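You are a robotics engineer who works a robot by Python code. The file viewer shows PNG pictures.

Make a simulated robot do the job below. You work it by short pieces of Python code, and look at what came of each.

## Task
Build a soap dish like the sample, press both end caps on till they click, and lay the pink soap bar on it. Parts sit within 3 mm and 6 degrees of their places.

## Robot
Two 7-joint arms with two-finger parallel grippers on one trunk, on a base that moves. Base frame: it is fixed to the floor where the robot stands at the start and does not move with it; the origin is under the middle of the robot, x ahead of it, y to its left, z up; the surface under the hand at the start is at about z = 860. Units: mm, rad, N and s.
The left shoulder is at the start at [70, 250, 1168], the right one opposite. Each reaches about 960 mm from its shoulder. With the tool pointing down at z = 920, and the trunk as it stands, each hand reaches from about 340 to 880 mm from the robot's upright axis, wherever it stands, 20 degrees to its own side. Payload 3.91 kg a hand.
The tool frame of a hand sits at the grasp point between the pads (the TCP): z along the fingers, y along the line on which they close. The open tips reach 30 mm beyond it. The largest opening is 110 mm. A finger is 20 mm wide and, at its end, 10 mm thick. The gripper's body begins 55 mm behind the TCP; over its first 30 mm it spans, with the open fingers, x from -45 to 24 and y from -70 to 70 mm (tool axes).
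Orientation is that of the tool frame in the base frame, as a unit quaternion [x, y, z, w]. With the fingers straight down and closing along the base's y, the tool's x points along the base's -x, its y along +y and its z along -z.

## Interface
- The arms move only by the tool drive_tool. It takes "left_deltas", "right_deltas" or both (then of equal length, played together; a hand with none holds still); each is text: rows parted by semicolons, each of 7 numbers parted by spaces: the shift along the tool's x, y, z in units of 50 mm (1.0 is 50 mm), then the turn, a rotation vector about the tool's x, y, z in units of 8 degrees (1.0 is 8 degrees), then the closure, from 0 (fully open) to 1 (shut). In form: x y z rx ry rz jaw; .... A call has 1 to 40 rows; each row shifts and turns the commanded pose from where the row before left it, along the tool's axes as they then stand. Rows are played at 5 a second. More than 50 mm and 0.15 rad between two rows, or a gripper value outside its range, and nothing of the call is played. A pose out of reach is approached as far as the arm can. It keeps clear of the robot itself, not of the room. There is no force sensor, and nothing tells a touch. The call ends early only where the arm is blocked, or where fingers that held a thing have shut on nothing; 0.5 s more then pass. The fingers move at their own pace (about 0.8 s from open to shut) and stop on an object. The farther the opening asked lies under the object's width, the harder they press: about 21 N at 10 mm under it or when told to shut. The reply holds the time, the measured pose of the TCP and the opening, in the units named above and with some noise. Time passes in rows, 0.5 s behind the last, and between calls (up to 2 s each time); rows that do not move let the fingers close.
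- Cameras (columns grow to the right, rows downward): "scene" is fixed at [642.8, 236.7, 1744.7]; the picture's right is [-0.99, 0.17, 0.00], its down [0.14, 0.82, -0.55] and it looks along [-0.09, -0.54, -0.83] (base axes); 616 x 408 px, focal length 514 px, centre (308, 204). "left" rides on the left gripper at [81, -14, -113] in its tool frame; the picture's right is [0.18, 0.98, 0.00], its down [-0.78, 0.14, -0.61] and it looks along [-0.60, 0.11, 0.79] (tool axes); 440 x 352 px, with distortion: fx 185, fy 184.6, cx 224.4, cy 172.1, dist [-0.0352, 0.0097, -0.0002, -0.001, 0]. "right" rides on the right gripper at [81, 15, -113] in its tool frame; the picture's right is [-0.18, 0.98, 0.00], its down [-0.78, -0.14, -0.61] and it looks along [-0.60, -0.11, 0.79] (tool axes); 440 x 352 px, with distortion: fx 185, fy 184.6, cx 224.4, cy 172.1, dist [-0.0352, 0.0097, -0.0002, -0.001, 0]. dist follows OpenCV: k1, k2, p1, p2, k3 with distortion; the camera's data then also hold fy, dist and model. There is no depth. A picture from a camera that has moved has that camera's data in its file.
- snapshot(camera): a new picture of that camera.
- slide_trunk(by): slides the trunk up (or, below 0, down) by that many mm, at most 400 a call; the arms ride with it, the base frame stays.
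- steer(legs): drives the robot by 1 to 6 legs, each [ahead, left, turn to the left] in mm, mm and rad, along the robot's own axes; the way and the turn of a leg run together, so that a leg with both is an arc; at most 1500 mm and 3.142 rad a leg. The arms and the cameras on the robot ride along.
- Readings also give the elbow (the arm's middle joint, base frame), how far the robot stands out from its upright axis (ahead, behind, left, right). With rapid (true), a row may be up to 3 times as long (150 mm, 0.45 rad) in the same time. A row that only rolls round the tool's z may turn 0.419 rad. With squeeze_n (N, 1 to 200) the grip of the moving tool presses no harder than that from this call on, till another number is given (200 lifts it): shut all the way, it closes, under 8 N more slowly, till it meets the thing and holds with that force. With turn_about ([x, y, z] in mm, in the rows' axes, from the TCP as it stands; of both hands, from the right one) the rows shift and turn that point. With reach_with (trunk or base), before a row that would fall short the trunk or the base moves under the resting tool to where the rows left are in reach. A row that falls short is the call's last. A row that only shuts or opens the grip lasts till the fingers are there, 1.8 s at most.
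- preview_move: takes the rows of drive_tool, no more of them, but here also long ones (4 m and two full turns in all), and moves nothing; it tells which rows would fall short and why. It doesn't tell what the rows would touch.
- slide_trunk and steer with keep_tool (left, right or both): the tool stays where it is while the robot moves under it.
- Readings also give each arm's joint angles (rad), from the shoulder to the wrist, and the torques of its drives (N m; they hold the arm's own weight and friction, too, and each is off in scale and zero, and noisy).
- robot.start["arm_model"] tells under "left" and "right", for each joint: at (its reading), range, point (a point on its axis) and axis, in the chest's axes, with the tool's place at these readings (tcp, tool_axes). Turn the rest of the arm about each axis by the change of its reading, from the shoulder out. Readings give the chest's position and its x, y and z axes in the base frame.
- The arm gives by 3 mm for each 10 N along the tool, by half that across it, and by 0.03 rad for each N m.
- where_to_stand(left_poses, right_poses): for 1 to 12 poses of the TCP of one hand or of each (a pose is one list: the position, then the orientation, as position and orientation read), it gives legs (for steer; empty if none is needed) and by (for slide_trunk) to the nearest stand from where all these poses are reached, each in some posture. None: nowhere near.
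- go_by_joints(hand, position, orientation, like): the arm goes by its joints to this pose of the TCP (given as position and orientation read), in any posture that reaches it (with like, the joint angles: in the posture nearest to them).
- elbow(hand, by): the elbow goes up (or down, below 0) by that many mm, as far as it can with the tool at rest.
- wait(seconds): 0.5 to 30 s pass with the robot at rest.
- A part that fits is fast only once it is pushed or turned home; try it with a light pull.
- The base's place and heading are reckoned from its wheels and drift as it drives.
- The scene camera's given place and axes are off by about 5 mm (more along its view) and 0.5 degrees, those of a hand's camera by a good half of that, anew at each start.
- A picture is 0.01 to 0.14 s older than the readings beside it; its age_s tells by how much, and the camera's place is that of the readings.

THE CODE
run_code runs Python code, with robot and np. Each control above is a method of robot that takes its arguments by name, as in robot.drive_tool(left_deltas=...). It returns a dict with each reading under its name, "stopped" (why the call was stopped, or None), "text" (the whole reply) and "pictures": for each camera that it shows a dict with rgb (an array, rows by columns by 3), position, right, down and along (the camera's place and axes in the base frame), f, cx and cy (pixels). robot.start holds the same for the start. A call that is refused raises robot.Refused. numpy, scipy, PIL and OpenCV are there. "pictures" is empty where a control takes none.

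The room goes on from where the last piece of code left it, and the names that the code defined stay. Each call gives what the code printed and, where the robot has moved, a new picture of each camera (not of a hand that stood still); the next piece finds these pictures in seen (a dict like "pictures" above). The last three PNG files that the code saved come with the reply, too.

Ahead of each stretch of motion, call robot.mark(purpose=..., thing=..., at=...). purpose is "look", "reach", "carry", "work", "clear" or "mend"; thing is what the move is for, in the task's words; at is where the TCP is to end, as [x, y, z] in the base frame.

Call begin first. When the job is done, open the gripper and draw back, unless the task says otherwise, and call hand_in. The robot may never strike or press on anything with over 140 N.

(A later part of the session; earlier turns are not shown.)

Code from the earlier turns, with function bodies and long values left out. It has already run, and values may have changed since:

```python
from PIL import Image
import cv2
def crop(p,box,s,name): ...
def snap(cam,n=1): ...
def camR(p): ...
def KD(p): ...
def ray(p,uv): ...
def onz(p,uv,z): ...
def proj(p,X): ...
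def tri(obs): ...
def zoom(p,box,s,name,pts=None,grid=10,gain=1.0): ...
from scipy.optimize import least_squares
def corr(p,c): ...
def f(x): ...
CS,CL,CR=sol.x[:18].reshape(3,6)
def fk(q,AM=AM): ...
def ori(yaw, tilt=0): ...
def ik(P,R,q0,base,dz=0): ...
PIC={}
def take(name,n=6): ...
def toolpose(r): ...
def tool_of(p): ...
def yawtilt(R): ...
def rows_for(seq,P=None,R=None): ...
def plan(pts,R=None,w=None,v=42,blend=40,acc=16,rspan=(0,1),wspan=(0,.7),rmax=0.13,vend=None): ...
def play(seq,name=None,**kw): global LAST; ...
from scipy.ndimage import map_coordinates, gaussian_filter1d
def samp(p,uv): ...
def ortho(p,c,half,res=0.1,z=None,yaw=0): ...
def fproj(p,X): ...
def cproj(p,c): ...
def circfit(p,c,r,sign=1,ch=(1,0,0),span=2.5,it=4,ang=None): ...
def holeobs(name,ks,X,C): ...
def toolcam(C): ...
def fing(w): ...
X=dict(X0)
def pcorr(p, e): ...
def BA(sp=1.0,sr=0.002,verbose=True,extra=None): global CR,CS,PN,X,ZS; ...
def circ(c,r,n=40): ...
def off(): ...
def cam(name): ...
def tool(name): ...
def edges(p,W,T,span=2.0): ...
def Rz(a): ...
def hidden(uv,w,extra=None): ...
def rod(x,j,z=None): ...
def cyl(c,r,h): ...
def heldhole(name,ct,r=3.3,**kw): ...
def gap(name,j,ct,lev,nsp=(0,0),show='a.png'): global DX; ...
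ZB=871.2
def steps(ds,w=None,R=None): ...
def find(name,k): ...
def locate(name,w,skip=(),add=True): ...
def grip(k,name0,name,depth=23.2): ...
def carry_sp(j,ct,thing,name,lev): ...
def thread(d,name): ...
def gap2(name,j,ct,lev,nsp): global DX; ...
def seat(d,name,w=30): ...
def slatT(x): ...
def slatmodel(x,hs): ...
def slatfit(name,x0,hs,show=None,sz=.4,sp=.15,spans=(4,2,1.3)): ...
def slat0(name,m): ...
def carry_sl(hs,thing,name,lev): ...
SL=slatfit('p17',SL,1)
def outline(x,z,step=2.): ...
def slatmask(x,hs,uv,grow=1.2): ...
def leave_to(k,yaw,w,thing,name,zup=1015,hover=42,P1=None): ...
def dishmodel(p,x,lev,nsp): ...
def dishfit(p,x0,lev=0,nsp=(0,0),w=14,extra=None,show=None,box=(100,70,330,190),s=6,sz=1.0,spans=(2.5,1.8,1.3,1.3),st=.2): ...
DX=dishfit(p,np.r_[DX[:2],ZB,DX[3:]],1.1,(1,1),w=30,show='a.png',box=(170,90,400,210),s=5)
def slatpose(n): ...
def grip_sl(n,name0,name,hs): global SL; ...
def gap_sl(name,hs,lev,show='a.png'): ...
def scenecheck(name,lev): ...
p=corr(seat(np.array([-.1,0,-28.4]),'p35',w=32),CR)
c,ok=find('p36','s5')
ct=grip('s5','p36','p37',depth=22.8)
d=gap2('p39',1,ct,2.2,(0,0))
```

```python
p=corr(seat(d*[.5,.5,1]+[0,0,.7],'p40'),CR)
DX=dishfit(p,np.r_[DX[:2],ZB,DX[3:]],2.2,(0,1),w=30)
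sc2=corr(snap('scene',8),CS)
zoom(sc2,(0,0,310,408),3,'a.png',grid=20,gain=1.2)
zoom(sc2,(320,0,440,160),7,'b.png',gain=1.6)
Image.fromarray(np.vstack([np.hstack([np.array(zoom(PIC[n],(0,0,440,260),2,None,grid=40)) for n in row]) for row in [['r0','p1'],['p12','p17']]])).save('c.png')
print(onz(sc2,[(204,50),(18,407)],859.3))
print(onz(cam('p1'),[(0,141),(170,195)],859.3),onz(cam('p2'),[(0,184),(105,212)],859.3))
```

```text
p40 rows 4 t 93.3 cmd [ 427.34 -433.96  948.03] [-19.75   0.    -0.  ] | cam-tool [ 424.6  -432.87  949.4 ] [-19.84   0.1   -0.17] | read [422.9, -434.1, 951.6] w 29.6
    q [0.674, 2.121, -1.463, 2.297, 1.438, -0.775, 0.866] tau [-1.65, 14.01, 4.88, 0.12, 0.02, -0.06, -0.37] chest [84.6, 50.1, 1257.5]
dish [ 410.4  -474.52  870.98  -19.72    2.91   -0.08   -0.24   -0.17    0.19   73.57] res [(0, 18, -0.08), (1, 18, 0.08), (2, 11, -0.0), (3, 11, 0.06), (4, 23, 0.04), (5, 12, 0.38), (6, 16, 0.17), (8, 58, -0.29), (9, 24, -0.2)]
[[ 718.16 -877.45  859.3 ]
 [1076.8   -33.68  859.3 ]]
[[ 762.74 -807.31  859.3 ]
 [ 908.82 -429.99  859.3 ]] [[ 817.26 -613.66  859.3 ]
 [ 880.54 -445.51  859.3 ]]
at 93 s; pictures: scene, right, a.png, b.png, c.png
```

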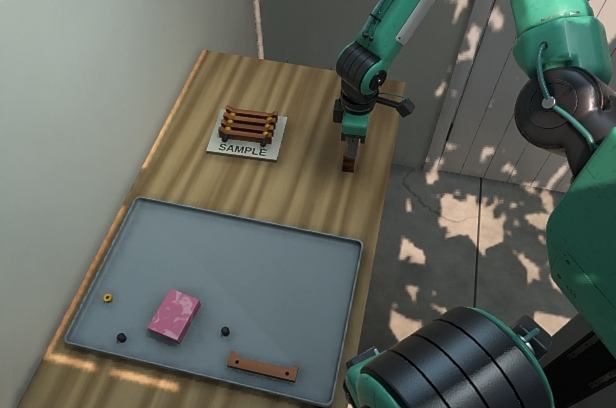

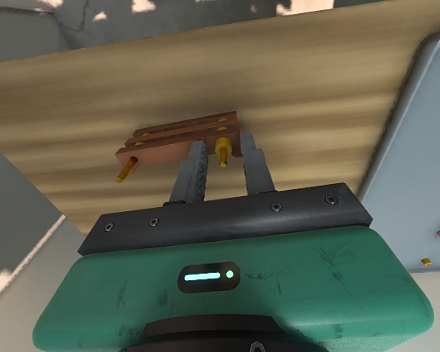

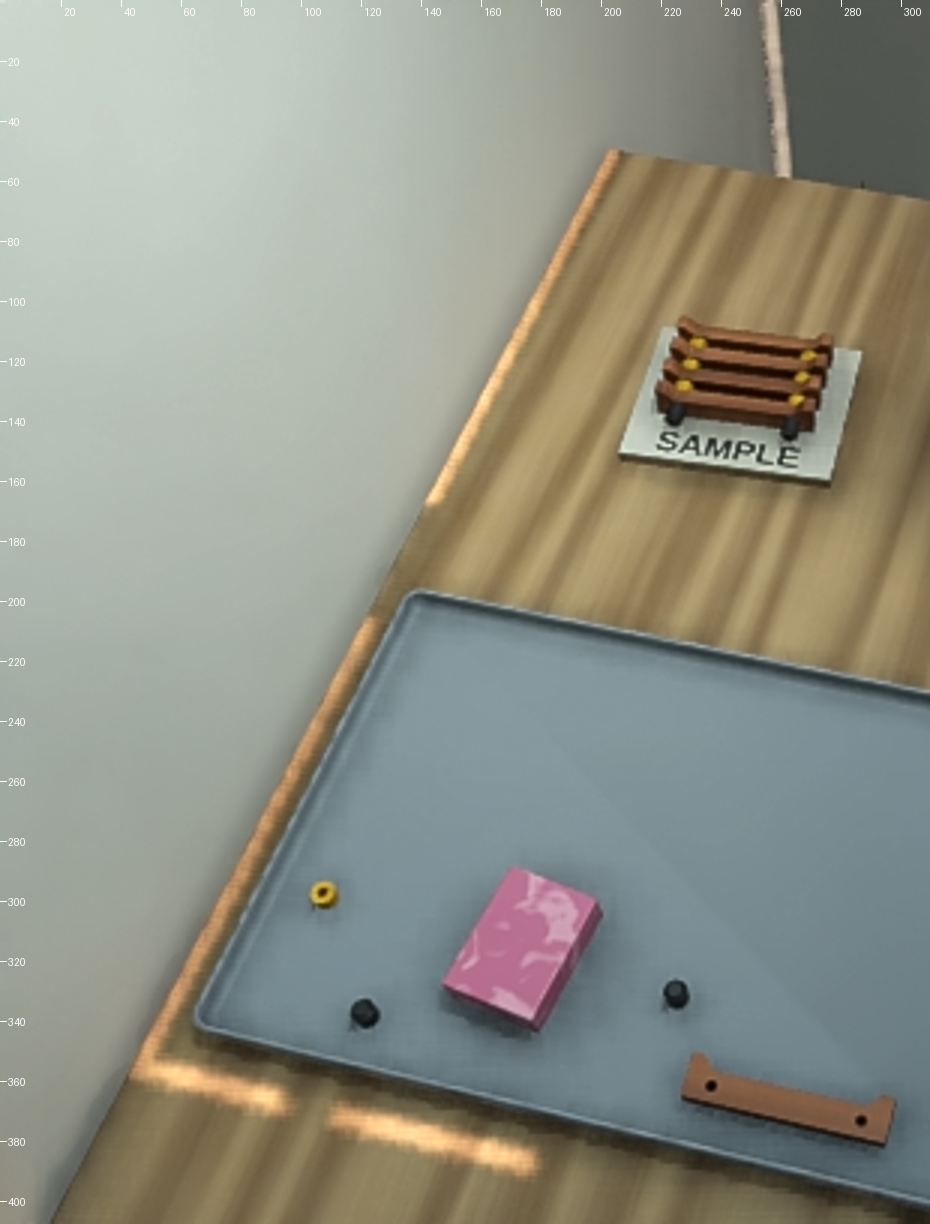

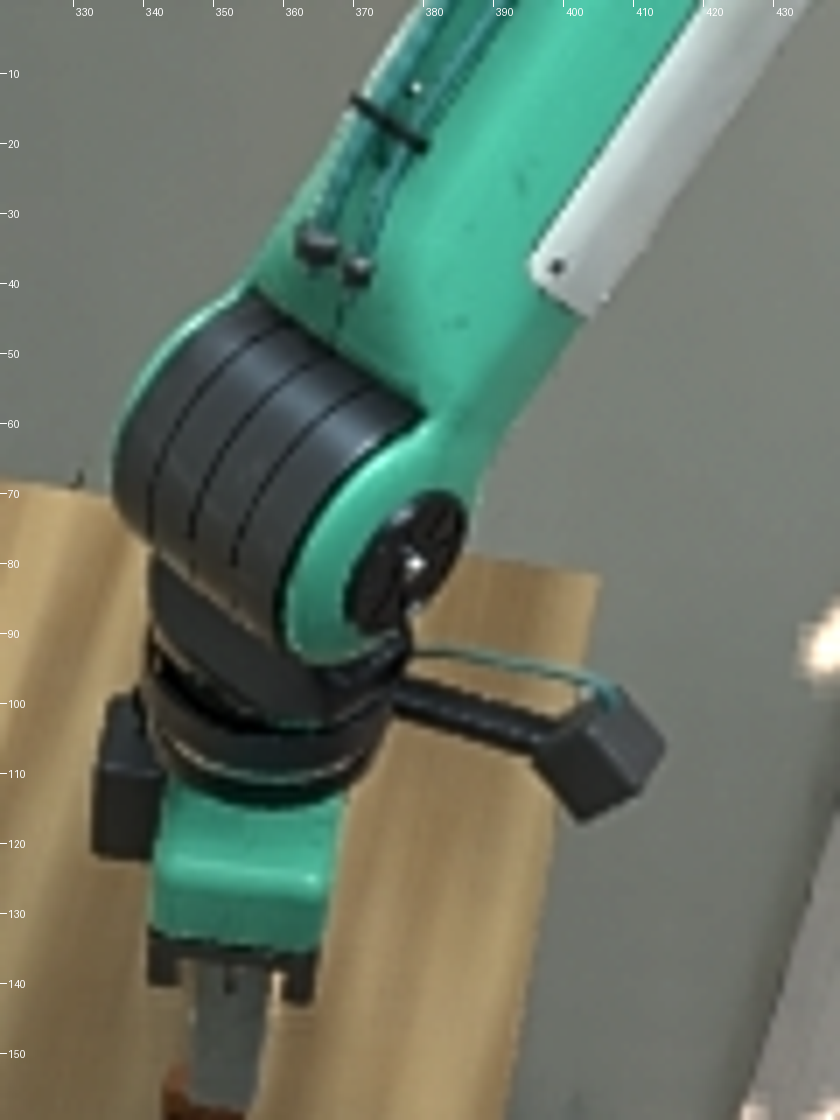

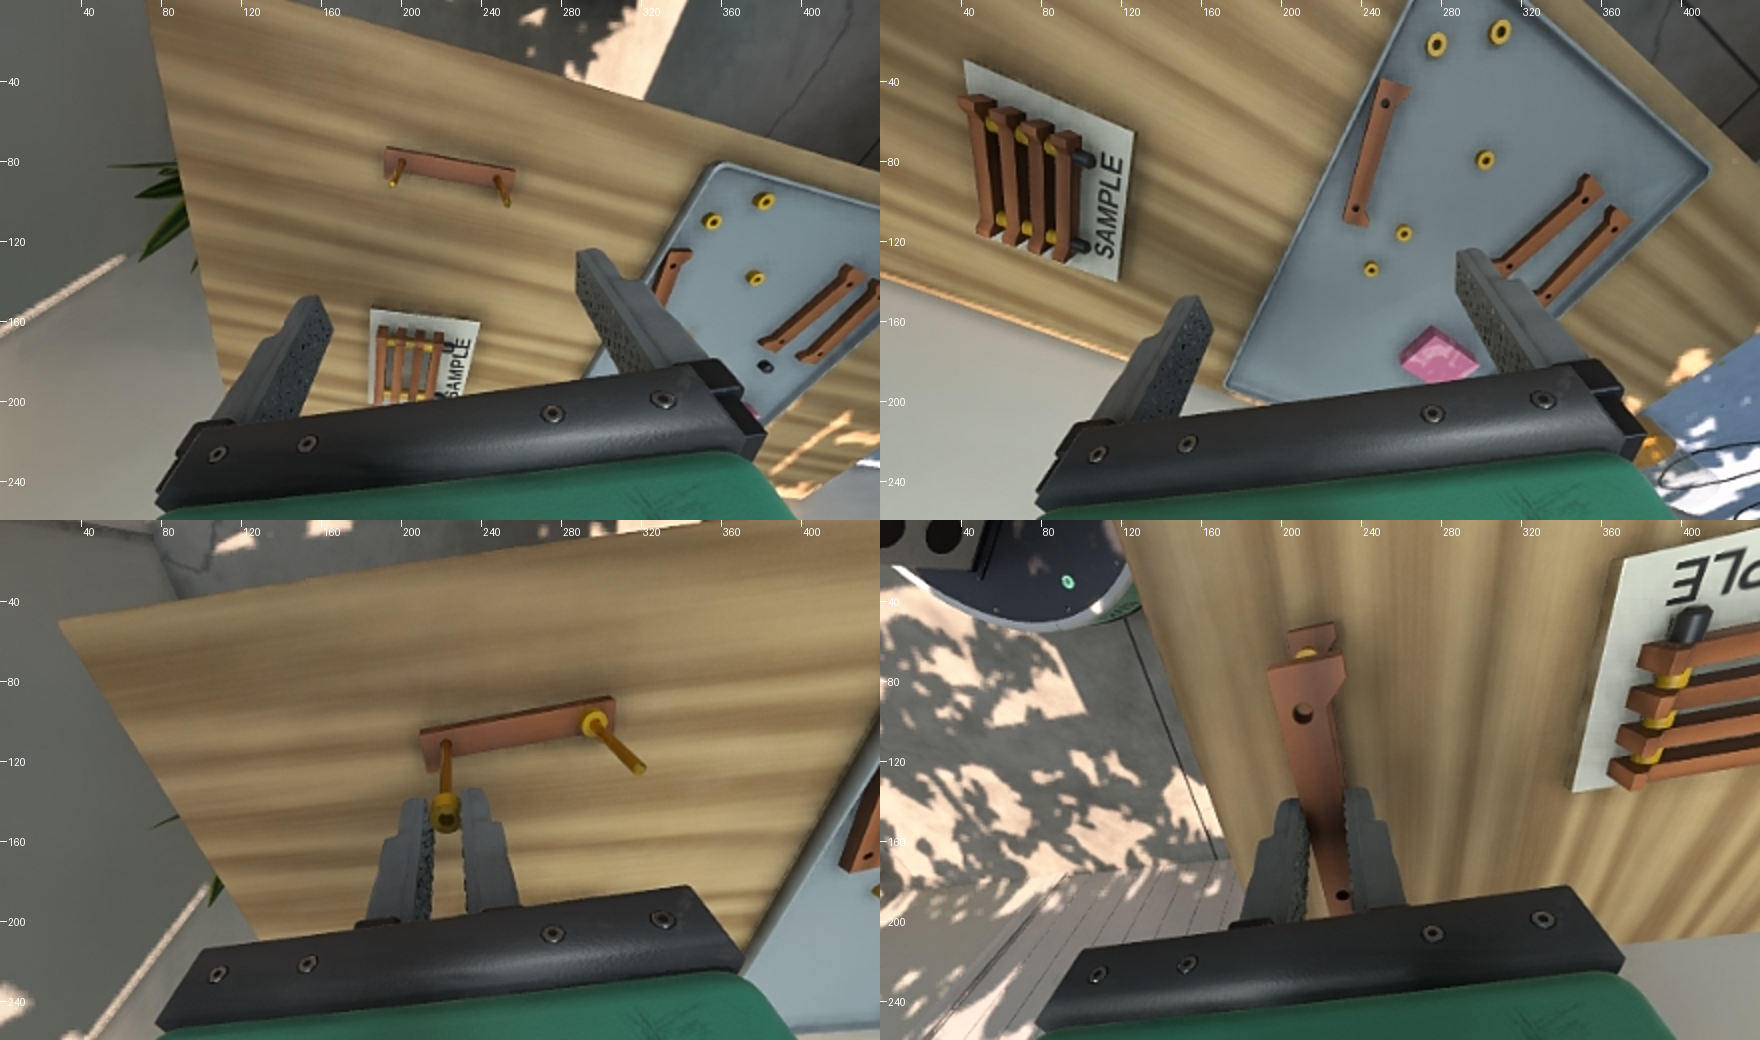

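```python
leave_to('s6',-23,30,'sixth spacer','p41',hover=46)
c,ok=find('p41','s6')
zoom(PIC['p41'],(170,90,280,190),8,'b.png',pts=fproj(corr(PIC['p41'],CR),c),gain=1.2)
```

```text
p41 rows 19 t 98.2 cmd [ 937.09 -200.72  919.48] [-23.   0.  -0.] | cam-tool [ 933.78 -200.33  919.72] [-23.14   0.16  -0.17] | read [932.6, -201.8, 920.6] w 29.6
    q [1.154, 0.602, -0.963, 0.752, 1.077, -1.553, 0.714] tau [25.44, 4.21, 4.49, 4.57, 0.01, -0.1, -0.18] chest [87.6, 52.9, 1257.6]
found s6 [ 934.67 -201.98  874.48] 3.32 0.08 vs map [-0.42 -1.07  0.  ] from tool [  0.89  -1.65 -45.24]
at 98 s; pictures: scene, right, b.png
```

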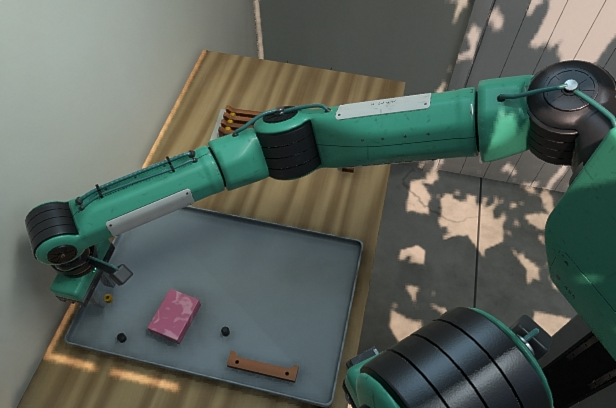

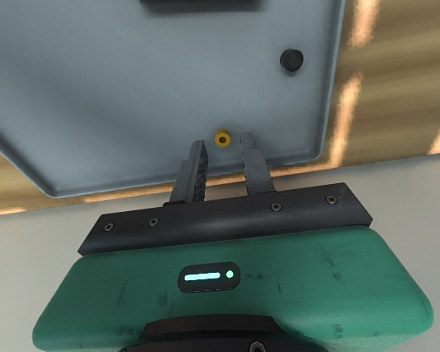

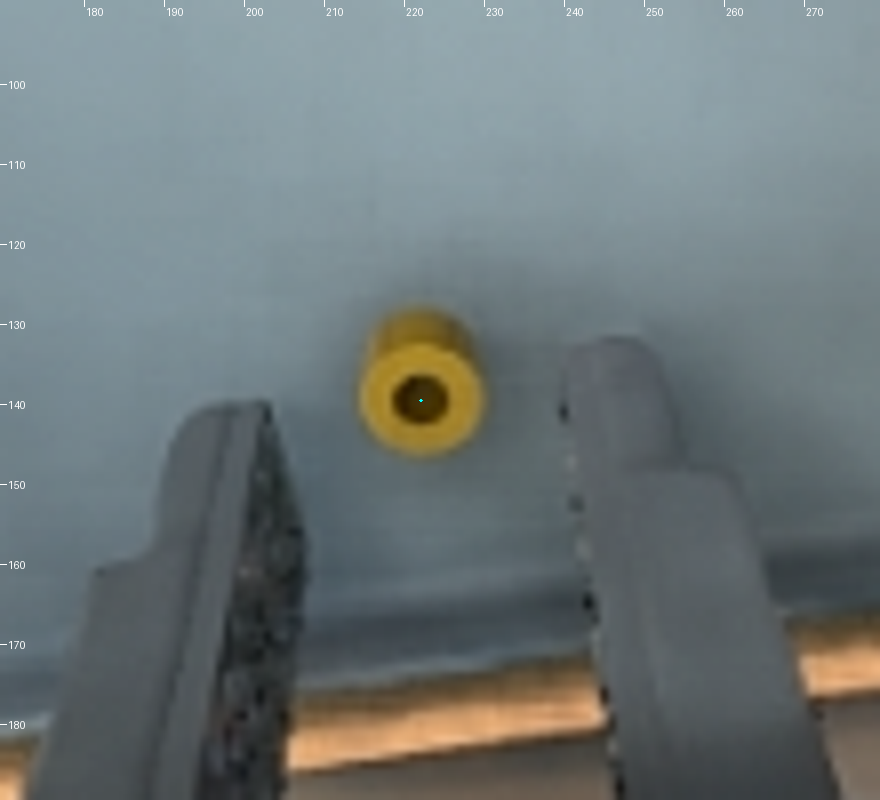

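```python
X['s6']=c
ct=grip('s6','p41','p42',depth=22.8)
DX[:4]=[410.0,-474.7,ZB,-19.6]
carry_sp(0,ct,'sixth spacer','p43',2.2)
d=gap('p43',0,ct,2.2,(0,1))
Image.fromarray(np.hstack([zoom(PIC[n],(u-22,v-22,u+22,v+22),10,None,gain=2.2) for n,u,v in [('p41',292,61),('p36',372,142),('p16',396,205)]])).save('b.png')
```

```text
locate p41 ['s6'] [-0. -0. -0.]
p42 rows 4 t 100.5 cmd [ 937.97 -202.37  897.04] [-23.   0.  -0.] | cam-tool [ 934.2  -203.73  898.85] [-23.12   0.13  -0.11] | read [935.0, -203.8, 898.2] w 13.1
    q [1.133, 0.585, -0.96, 0.709, 1.07, -1.513, 0.689] tau [24.86, 3.71, 4.08, 3.8, -0.09, -0.02, -0.28] chest [87.3, 53.0, 1257.7]
in hand (array([-0.2 , -0.08, 24.37]), np.float64(3.339724168019029), np.float64(0.11441303499809975))
p43 rows 21 t 105.7 cmd [ 397.47 -516.01  985.87] [-19.6   0.   -0. ] | cam-tool [ 395.98 -515.58  990.25] [-19.94  -0.03  -0.01] | read [395.0, -516.6, 990.5] w 13.1
    q [0.798, 2.299, -1.555, 2.175, 1.695, -0.815, 0.443] tau [-4.99, 12.45, 4.77, -1.3, -0.04, -0.02, -0.21] chest [85.0, 49.8, 1258.8]
dish [ 410.39 -474.58  871.19  -19.44    2.94    0.01   -0.18   -0.35    0.04   73.54] res [(0, 14, -0.15), (1, 14, 0.11), (2, 11, -0.1), (3, 11, -0.25), (4, 34, 0.11), (5, 33, 0.12), (6, 14, -0.04), (7, 21, 0.04), (8, 58, -0.15), (9, 12, -0.34)]
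held [-0.39  0.03 24.37] 3.33 0.24 tip - part bottom [-0.62 -0.37 -9.69]
at 106 s; pictures: scene, right, a.png, b.png
```

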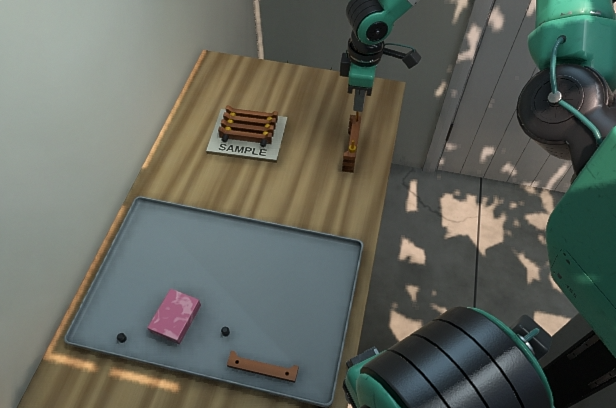

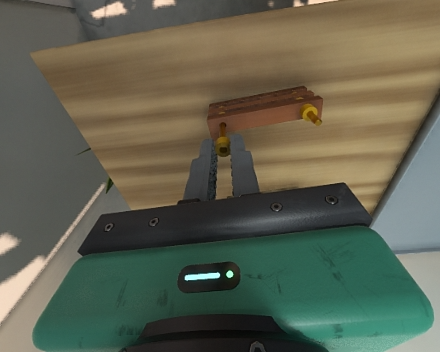

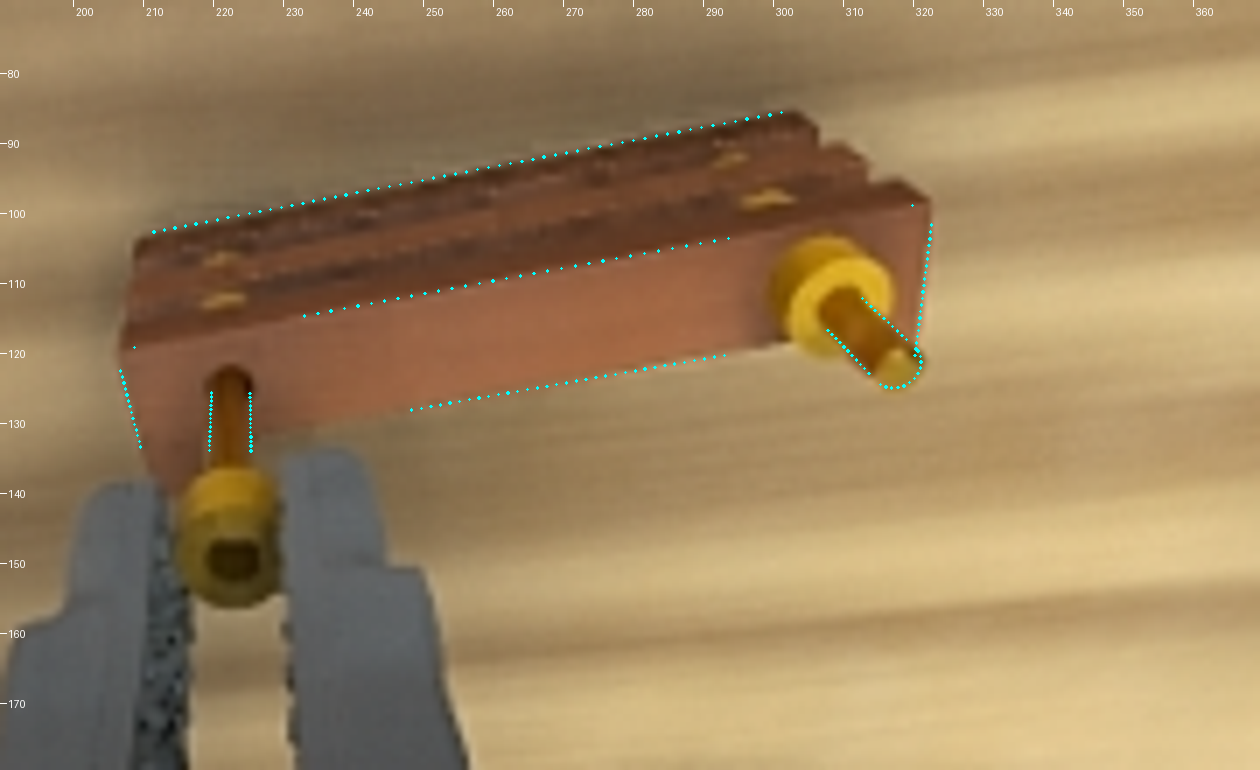

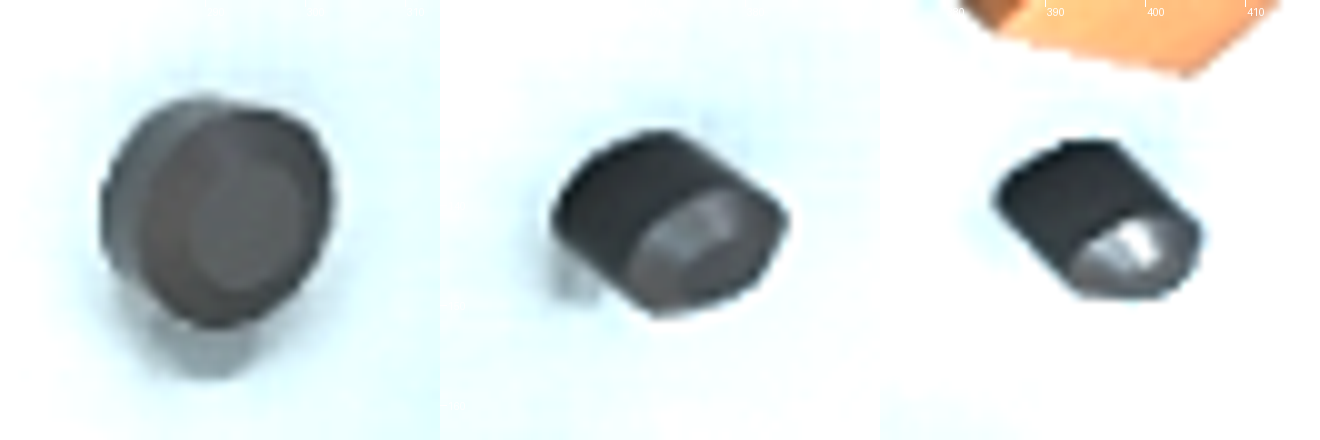

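```python
ct=np.array([.1,0,23.7])
thread(np.array([-.5,-.45,d[2]+1]),'p44')
d=gap2('p44',0,ct,2.2,(0,1))
m,yw=slatpose(3)
i=np.ascontiguousarray(np.clip(ortho(cam('p31'),m,(90,55),0.2,yaw=yw)*1.4,0,255).astype(np.uint8))
for y in(9,14,24,30): cv2.line(i,(400,275-5*y),(500,275-5*y),(255,255,255),1)
Image.fromarray(i).save('b.png');print(Rz(-yw)@(cam('p31')['position']-m))
```

```text
p44 rows 5 t 107.1 cmd [ 396.97 -516.46  960.18] [-19.6   0.   -0. ] | cam-tool [ 395.46 -515.92  961.74] [-20.07  -0.17   0.  ] | read [394.8, -517.4, 962.2] w 13.3
    q [0.785, 2.244, -1.611, 2.155, 1.637, -0.752, 0.483] tau [-4.91, 13.64, 5.18, -0.55, -0.07, -0.01, -0.28] chest [85.3, 49.6, 1258.8]
dish [ 409.94 -473.69  871.01  -19.63    2.91    0.03   -0.24   -0.24   -0.14   73.53] res [(2, 11, -0.11), (3, 11, 0.03), (4, 34, 0.15), (5, 33, 0.06), (6, 1, 0.06), (7, 21, -0.1), (8, 58, -0.64), (9, 12, -0.2)]
seat - part bottom [ -0.3    0.79 -14.04]
[-81.39 -29.66 135.75]
at 107 s; pictures: scene, right, a.png, b.png
```

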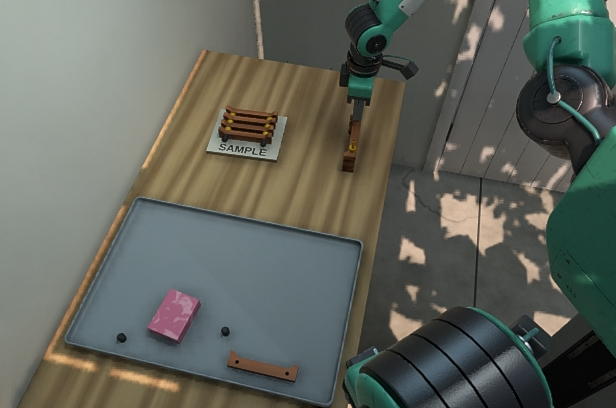

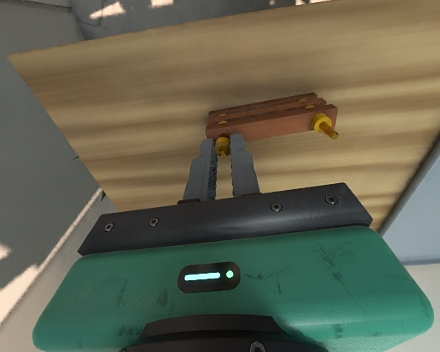

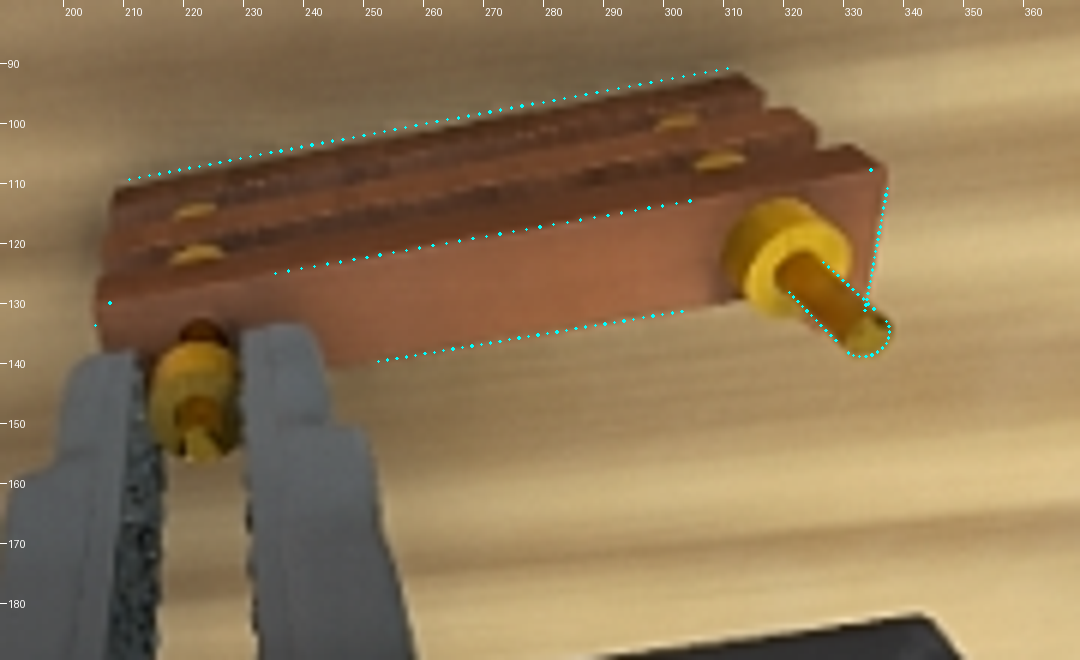

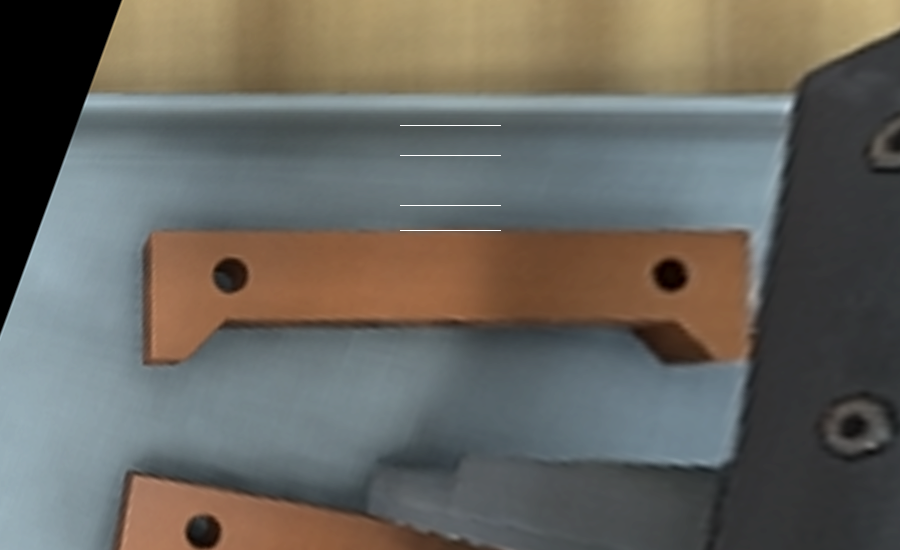

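```python
p=corr(seat(d*[.5,.5,1]+[0,0,.7],'p45',w=27),CR)
DX=dishfit(p,np.r_[DX[:2],ZB,DX[3:]],2.2,(1,1),w=27,show='a.png',box=(170,90,400,210),s=5)
leave_to(None,yw,27,'third slat','p46',P1=m+[0,-1,0])
locate('p46',27);P,R=tool('p46');print(R.T@(m-P))
zoom(PIC['p46'],(120,50,300,210),6,'b.png',pts=fproj(cam('p46'),[X['h3a'],X['h3b']]),gain=1.2)
```

```text
p45 rows 4 t 108.1 cmd [ 396.82 -516.07  947.84] [-19.6   0.   -0. ] | cam-tool [ 394.89 -516.03  950.05] [-19.54   0.05  -0.06] | read [394.1, -515.6, 952.3] w 27.3
    q [0.78, 2.22, -1.63, 2.149, 1.613, -0.731, 0.496] tau [-3.82, 13.68, 4.73, -0.42, 0.05, -0.08, -0.22] chest [85.0, 49.8, 1258.8]
dish [ 409.93 -475.42  871.13  -19.74    2.93   -0.08   -0.14   -0.15   -0.2    73.57] res [(0, 11, -0.08), (1, 11, 0.21), (2, 11, -0.01), (3, 11, 0.1), (4, 23, 0.08), (5, 22, 0.11), (7, 21, -0.1), (8, 58, -0.13), (9, 24, -0.13)]
p46 rows 19 t 112.5 cmd [673.66 -25.08 917.16] [-22.79   0.    -0.  ] | cam-tool [671.64 -24.97 918.83] [-22.7    0.1   -0.29] | read [671.9, -26.2, 919.9] w 27.3
    q [0.894, 0.752, -1.065, 1.838, 1.108, -1.698, 1.588] tau [18.61, 4.92, 7.61, 4.81, -0.09, 0.07, -0.22] chest [86.9, 51.8, 1257.2]
locate p46 ['h3a', 'h3b'] [ 0.26  0.54 -0.41]
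[ 0.21  0.25 42.25]
at 113 s; pictures: scene, right, a.png, b.png
```

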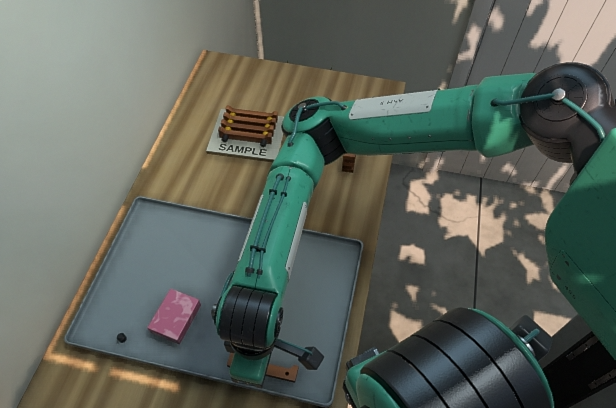

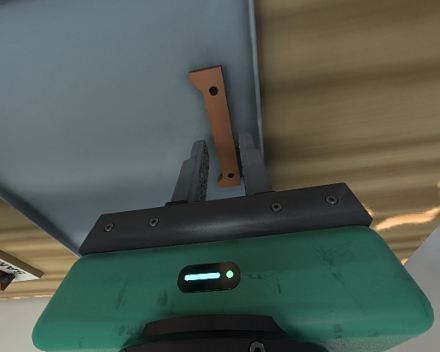

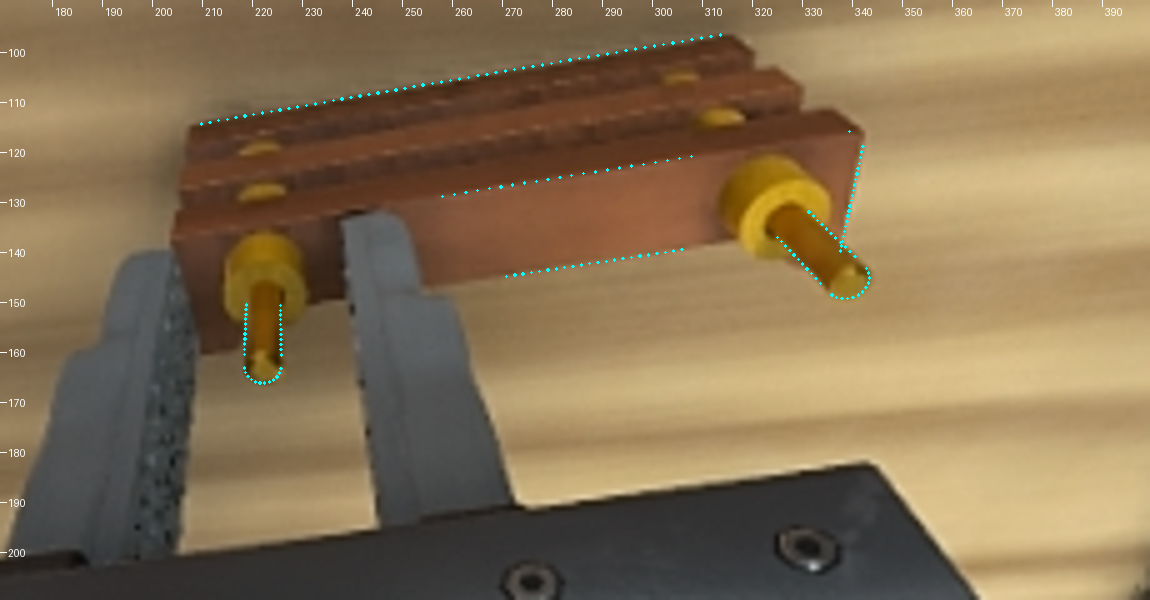

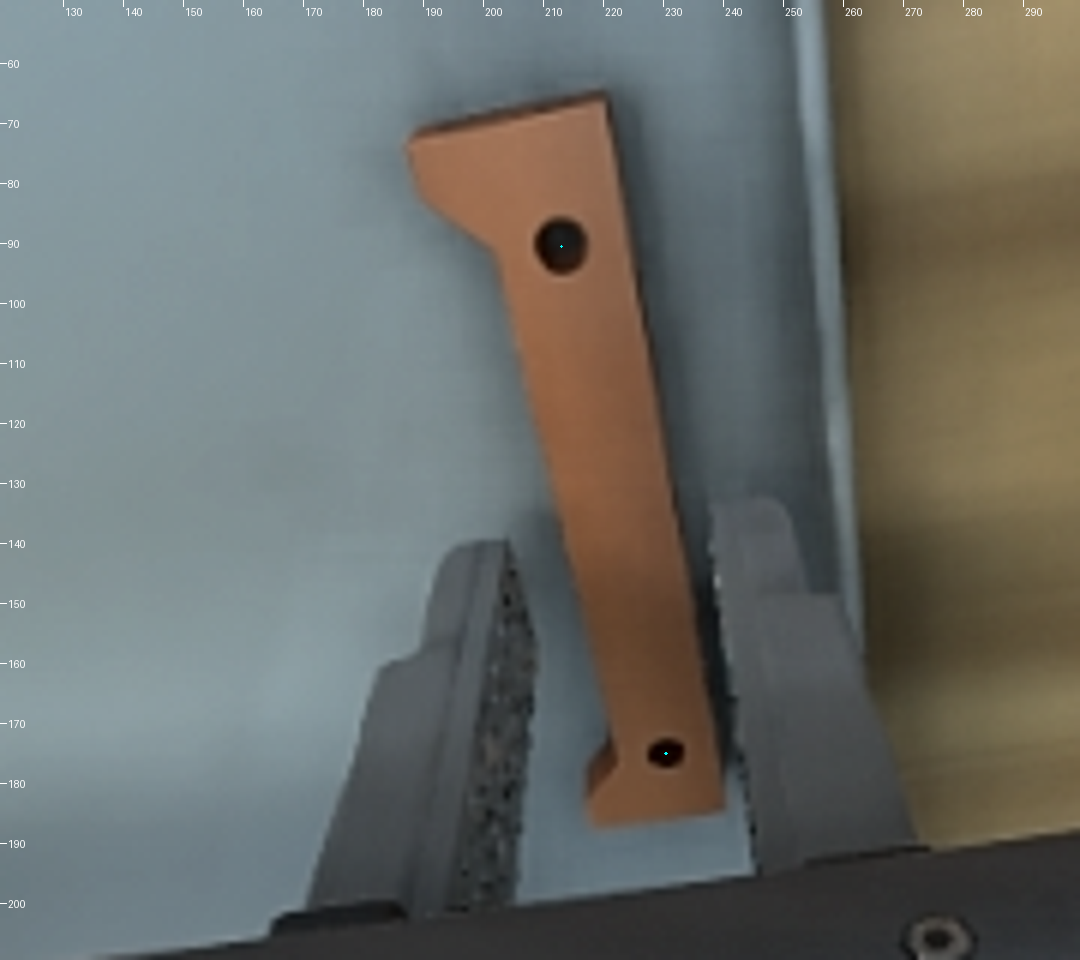

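```python
grip_sl(3,'p46','p47',-1)
DX[:4]=[410.5,-476.1,ZB,-19.6]
carry_sl(-1,'third slat','p48',2.2)
DX[:4]=[410.0,-474.8,ZB,-19.65]
d,dy=gap_sl('p48',-1,2.2);scenecheck('p48',2.2)
```

```text
p47 rows 4 t 114.0 cmd [673.41 -24.94 896.41] [-22.79   0.    -0.  ] | cam-tool [671.93 -24.62 895.7 ] [-22.76   0.11  -0.23] | read [672.2, -25.5, 898.3] w 17.1
    q [0.88, 0.749, -1.096, 1.812, 1.089, -1.653, 1.581] tau [18.91, 4.03, 7.19, 3.98, -0.07, -0.07, -0.22] chest [86.8, 51.9, 1257.2]
[ 0.34  0.   19.54  0.   -0.11  0.    3.35]
slat [-0.    0.09 20.29 -0.19 -0.11 -0.11  3.41] res [(0, 26, 0.03, 0.14), (1, 35, 0.06, 0.14), (2, 23, -0.09, 0.11), (3, 36, 0.07, 0.1), (4, 36, -0.13, 0.11)]
p48 rows 20 t 118.5 cmd [ 412.99 -475.83  984.29] [70.21  0.    0.  ] | cam-tool [ 411.68 -474.11  986.09] [69.96 -0.    0.05] | read [411.1, -475.7, 987.7] w 17.1
    q [0.829, 2.25, -1.517, 2.253, 1.599, -0.869, -0.953] tau [-4.84, 11.59, 5.93, -0.51, -0.15, 0.08, -0.18] chest [83.9, 51.0, 1256.4]
base [ 409.9  -474.86  871.23  -19.67    0.37] [(0, 82, -0.05), (6, 6, 0.04), (7, 29, 0.02)]
tip - hole [array([-1.54, -0.87, -6.49]), array([-1.82, -0.77, -6.66])] dyaw 0.1879841245918641
scene hole (array([ 426.17, -432.32,  965.89]), np.float64(2.8544420228732514), np.float64(0.19344546935479692)) [-0.35  0.36  0.  ]
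scene hole (array([ 397.74, -515.09,  965.72]), np.float64(5.2024086567709515), np.float64(0.8726156464762884)) [1.1  0.36 0.  ]
scene spacer (array([ 425.93, -431.71,  925.2 ]), np.float64(7.535404970469472), np.float64(0.35911687277263615))
at 118 s; pictures: scene, right, c.png, a.png, b.png
```

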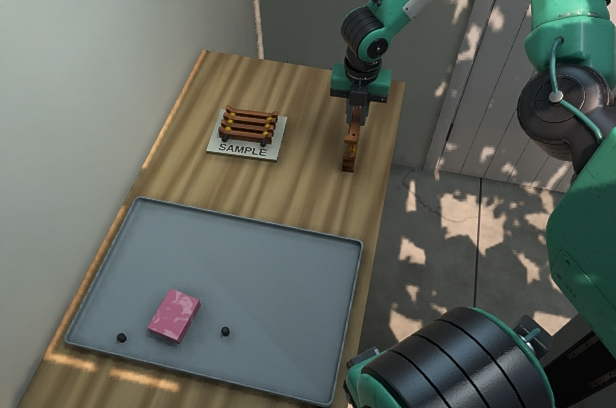

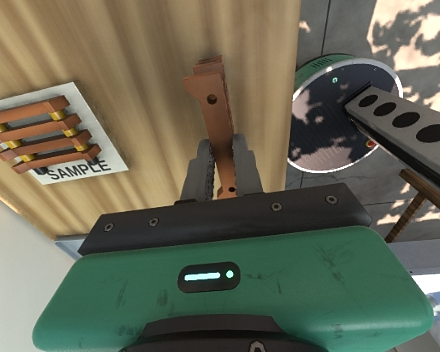

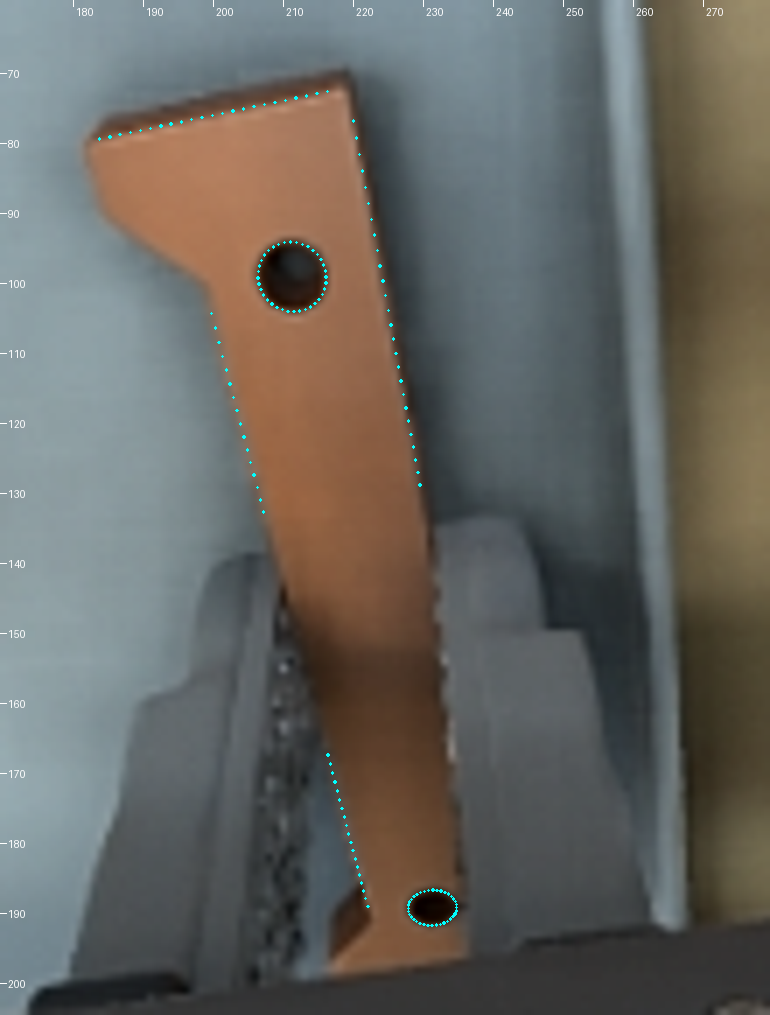

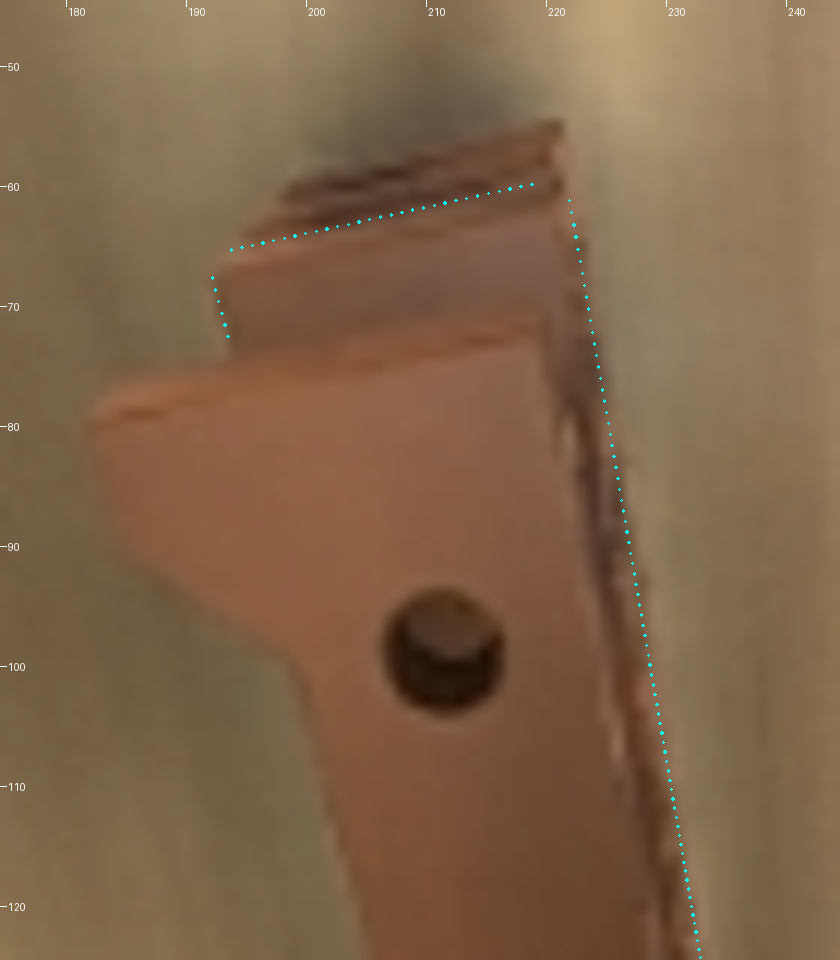

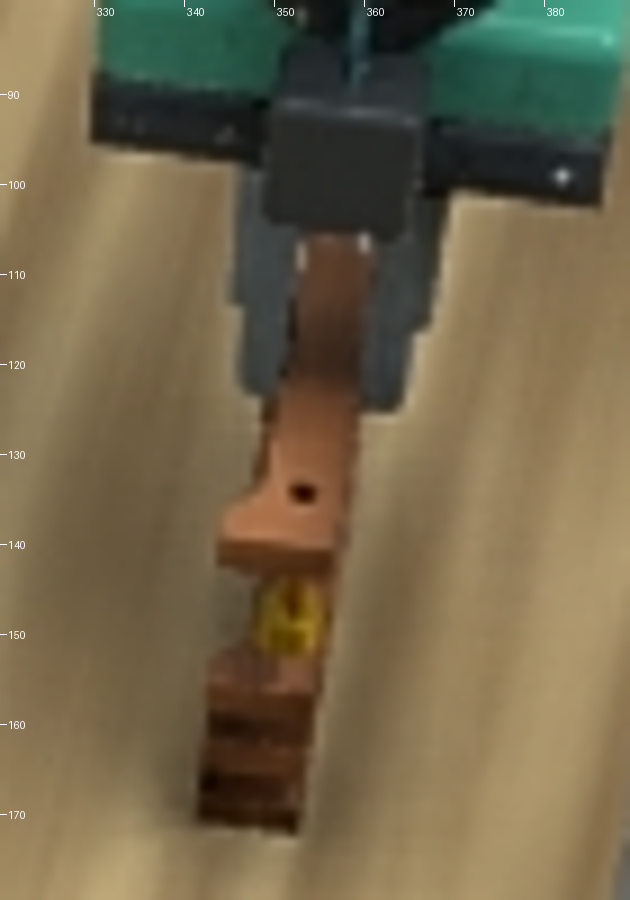

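```python
play(steps([[-.8,-.05,-3],[0,0,-3],[0,0,-3],[0,0,-4],[0,0,-5],[0,0,-5]],R=ori(70.35)),'p49')
slatfit('p49',SL,-1,sz=3,sp=3)
zoom(PIC['p49'],(170,50,280,205),6,'b.png',gain=1.4)
```

```text
p49 rows 6 t 119.9 cmd [ 412.19 -475.88  961.29] [70.35  0.    0.  ] | cam-tool [ 410.31 -475.01  962.86] [70.51  0.01  0.09] | read [409.3, -476.4, 963.9] w 17.1
    q [0.815, 2.208, -1.567, 2.238, 1.545, -0.819, -0.927] tau [-4.2, 13.08, 4.92, 0.65, -0.2, -0.03, -0.25] chest [84.3, 50.8, 1256.4]
slat [ 3.96  1.57 11.63  1.07  6.7  -0.01  2.74] res [(0, 25, -0.08, 0.39), (1, 35, -0.23, 0.72), (2, 22, 0.21, 0.54), (3, 36, -0.09, 0.94), (4, 36, -0.01, 0.55)]
at 120 s; pictures: scene, right, b.png
```

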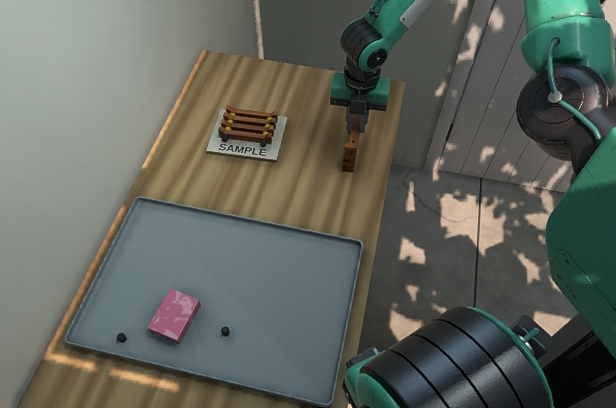

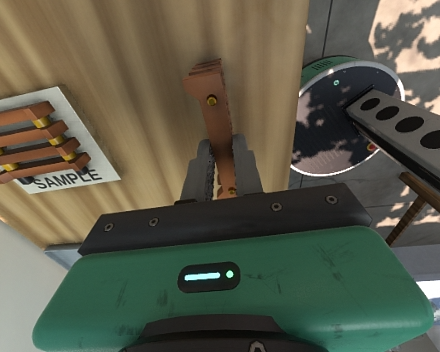

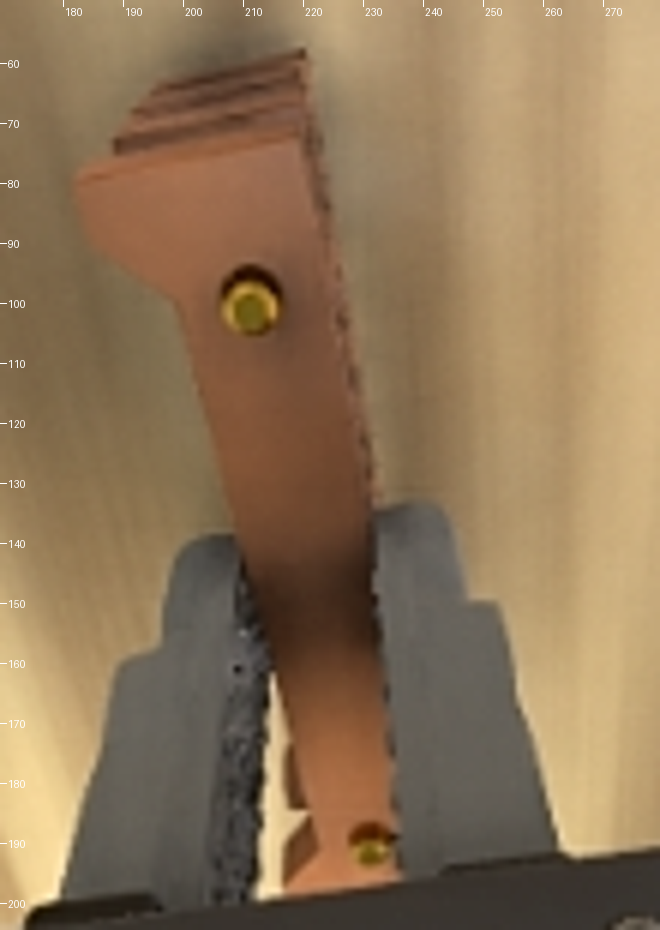

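```python
p=corr(seat(np.array([0,0,-5.8]),'p50',w=32),CR)
zoom(p,(150,45,300,205),6,'a.png',pts=fproj(p,outline(np.r_[DX[:2],ZB,DX[3]],66)[0]),gain=1.3)
ZF=864.3
def capsil(p,c,g,ax=np.eye(3)):
    R,H1,r2,H=g;B=np.r_[circ([0,0,0],R,48),circ([0,0,H1],R,48),circ([0,0,H],r2,48)]@ax.T+c
    return fproj(p,B)
def hullpts(uv,step=.8):
    from scipy.spatial import ConvexHull
    V=uv[ConvexHull(uv).vertices];V=np.r_[V,V[:1]];L=np.r_[0,np.cumsum(np.linalg.norm(np.diff(V,axis=0),axis=1))]
    s=np.arange(0,L[-1],step);Q=np.c_[np.interp(s,L,V[:,0]),np.interp(s,L,V[:,1])];i=np.searchsorted(L,s,'right')-1
    d=np.diff(V,axis=0)[i];d/=np.linalg.norm(d,axis=1)[:,None];return Q,np.c_[d[:,1],-d[:,0]]
def siledges(p,uv,span):
    Q,n=hullpts(uv);t=np.arange(-span-1,span+1.01,.1)
    G=samp(p,(Q[:,None]+n[:,None]*t[None,:,None]).reshape(-1,2)).reshape(len(Q),len(t),3)@[.4,.45,.15]
    g=np.gradient(gaussian_filter1d(G,3,axis=1),axis=1)*10
    i=np.argmax(g*(np.abs(t)<=span),1);pk=g[np.arange(len(Q)),i]
    w=np.clip(g-.5*pk[:,None],0,None)*(np.abs(t[None]-t[i][:,None])<1.05)+1e-9
    return Q+n*((w*t).sum(1)/w.sum(1))[:,None],n,pk
views=[('p2',0),('p15',0),('p16',0),('p36',0),('p37',0),('p41',1),('p42',1)]
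G=np.array([7,13,4,16.]);cc=np.array([X['cap%d'%(j+1)][:2] for n,j in views])
for span in(5,3,1.5,1.2):
    Es=[siledges(cam(n),capsil(cam(n),np.r_[c_,ZF],G),span) for (n,j),c_ in zip(views,cc)];cams=[cam(n) for n,j in views]
    def f(x): return np.concatenate([((capsil(q,np.r_[c_,ZF],x[:4])@nn.T).max(0)-(E*nn).sum(1))[pk>8] for q,c_,(E,nn,pk) in zip(cams,x[4:].reshape(-1,2),Es)])
    so=least_squares(f,np.r_[G,cc.ravel()],loss='soft_l1',f_scale=.3);G=so.x[:4];cc=so.x[4:].reshape(-1,2)
print(G,cc,so.fun.std())
CAP=[np.r_[cc[:5].mean(0),ZF],np.r_[cc[5:].mean(0),ZF]]
leave_to(None,0,32,'first end cap','p51',P1=CAP[0]+[0,0,10],hover=46)
```

```text
p50 rows 3 t 120.8 cmd [ 412.19 -475.88  956.49] [70.35  0.    0.  ] | cam-tool [ 409.26 -476.02  958.9 ] [70.48 -0.09  0.12] | read [409.2, -476.6, 959.0] w 32.0
    q [0.812, 2.197, -1.578, 2.232, 1.534, -0.808, -0.92] tau [-3.38, 12.99, 4.68, -0.41, -0.17, -0.05, -0.2] chest [84.1, 50.9, 1256.4]
[ 7.11 12.05  3.77 15.14] [[ 727.67 -100.75]
 [ 727.86 -100.57]
 [ 727.95 -100.67]
 [ 727.87 -100.84]
 [ 726.67 -101.35]
 [ 908.45 -121.22]
 [ 908.65 -121.78]] 0.21489761692908452
p51 rows 17 t 125.1 cmd [ 729.61 -100.64  919.3 ] [0. 0. 0.] | cam-tool [725.86 -99.58 920.95] [-0.18  0.15 -0.21] | read [725.2, -102.7, 921.6] w 32.0
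    q [0.927, 0.874, -1.054, 1.721, 1.176, -1.627, 0.995] tau [19.39, 6.04, 8.56, 3.89, -0.06, 0.0, -0.26] chest [85.6, 52.2, 1257.0]
at 125 s; pictures: scene, right, a.png
```

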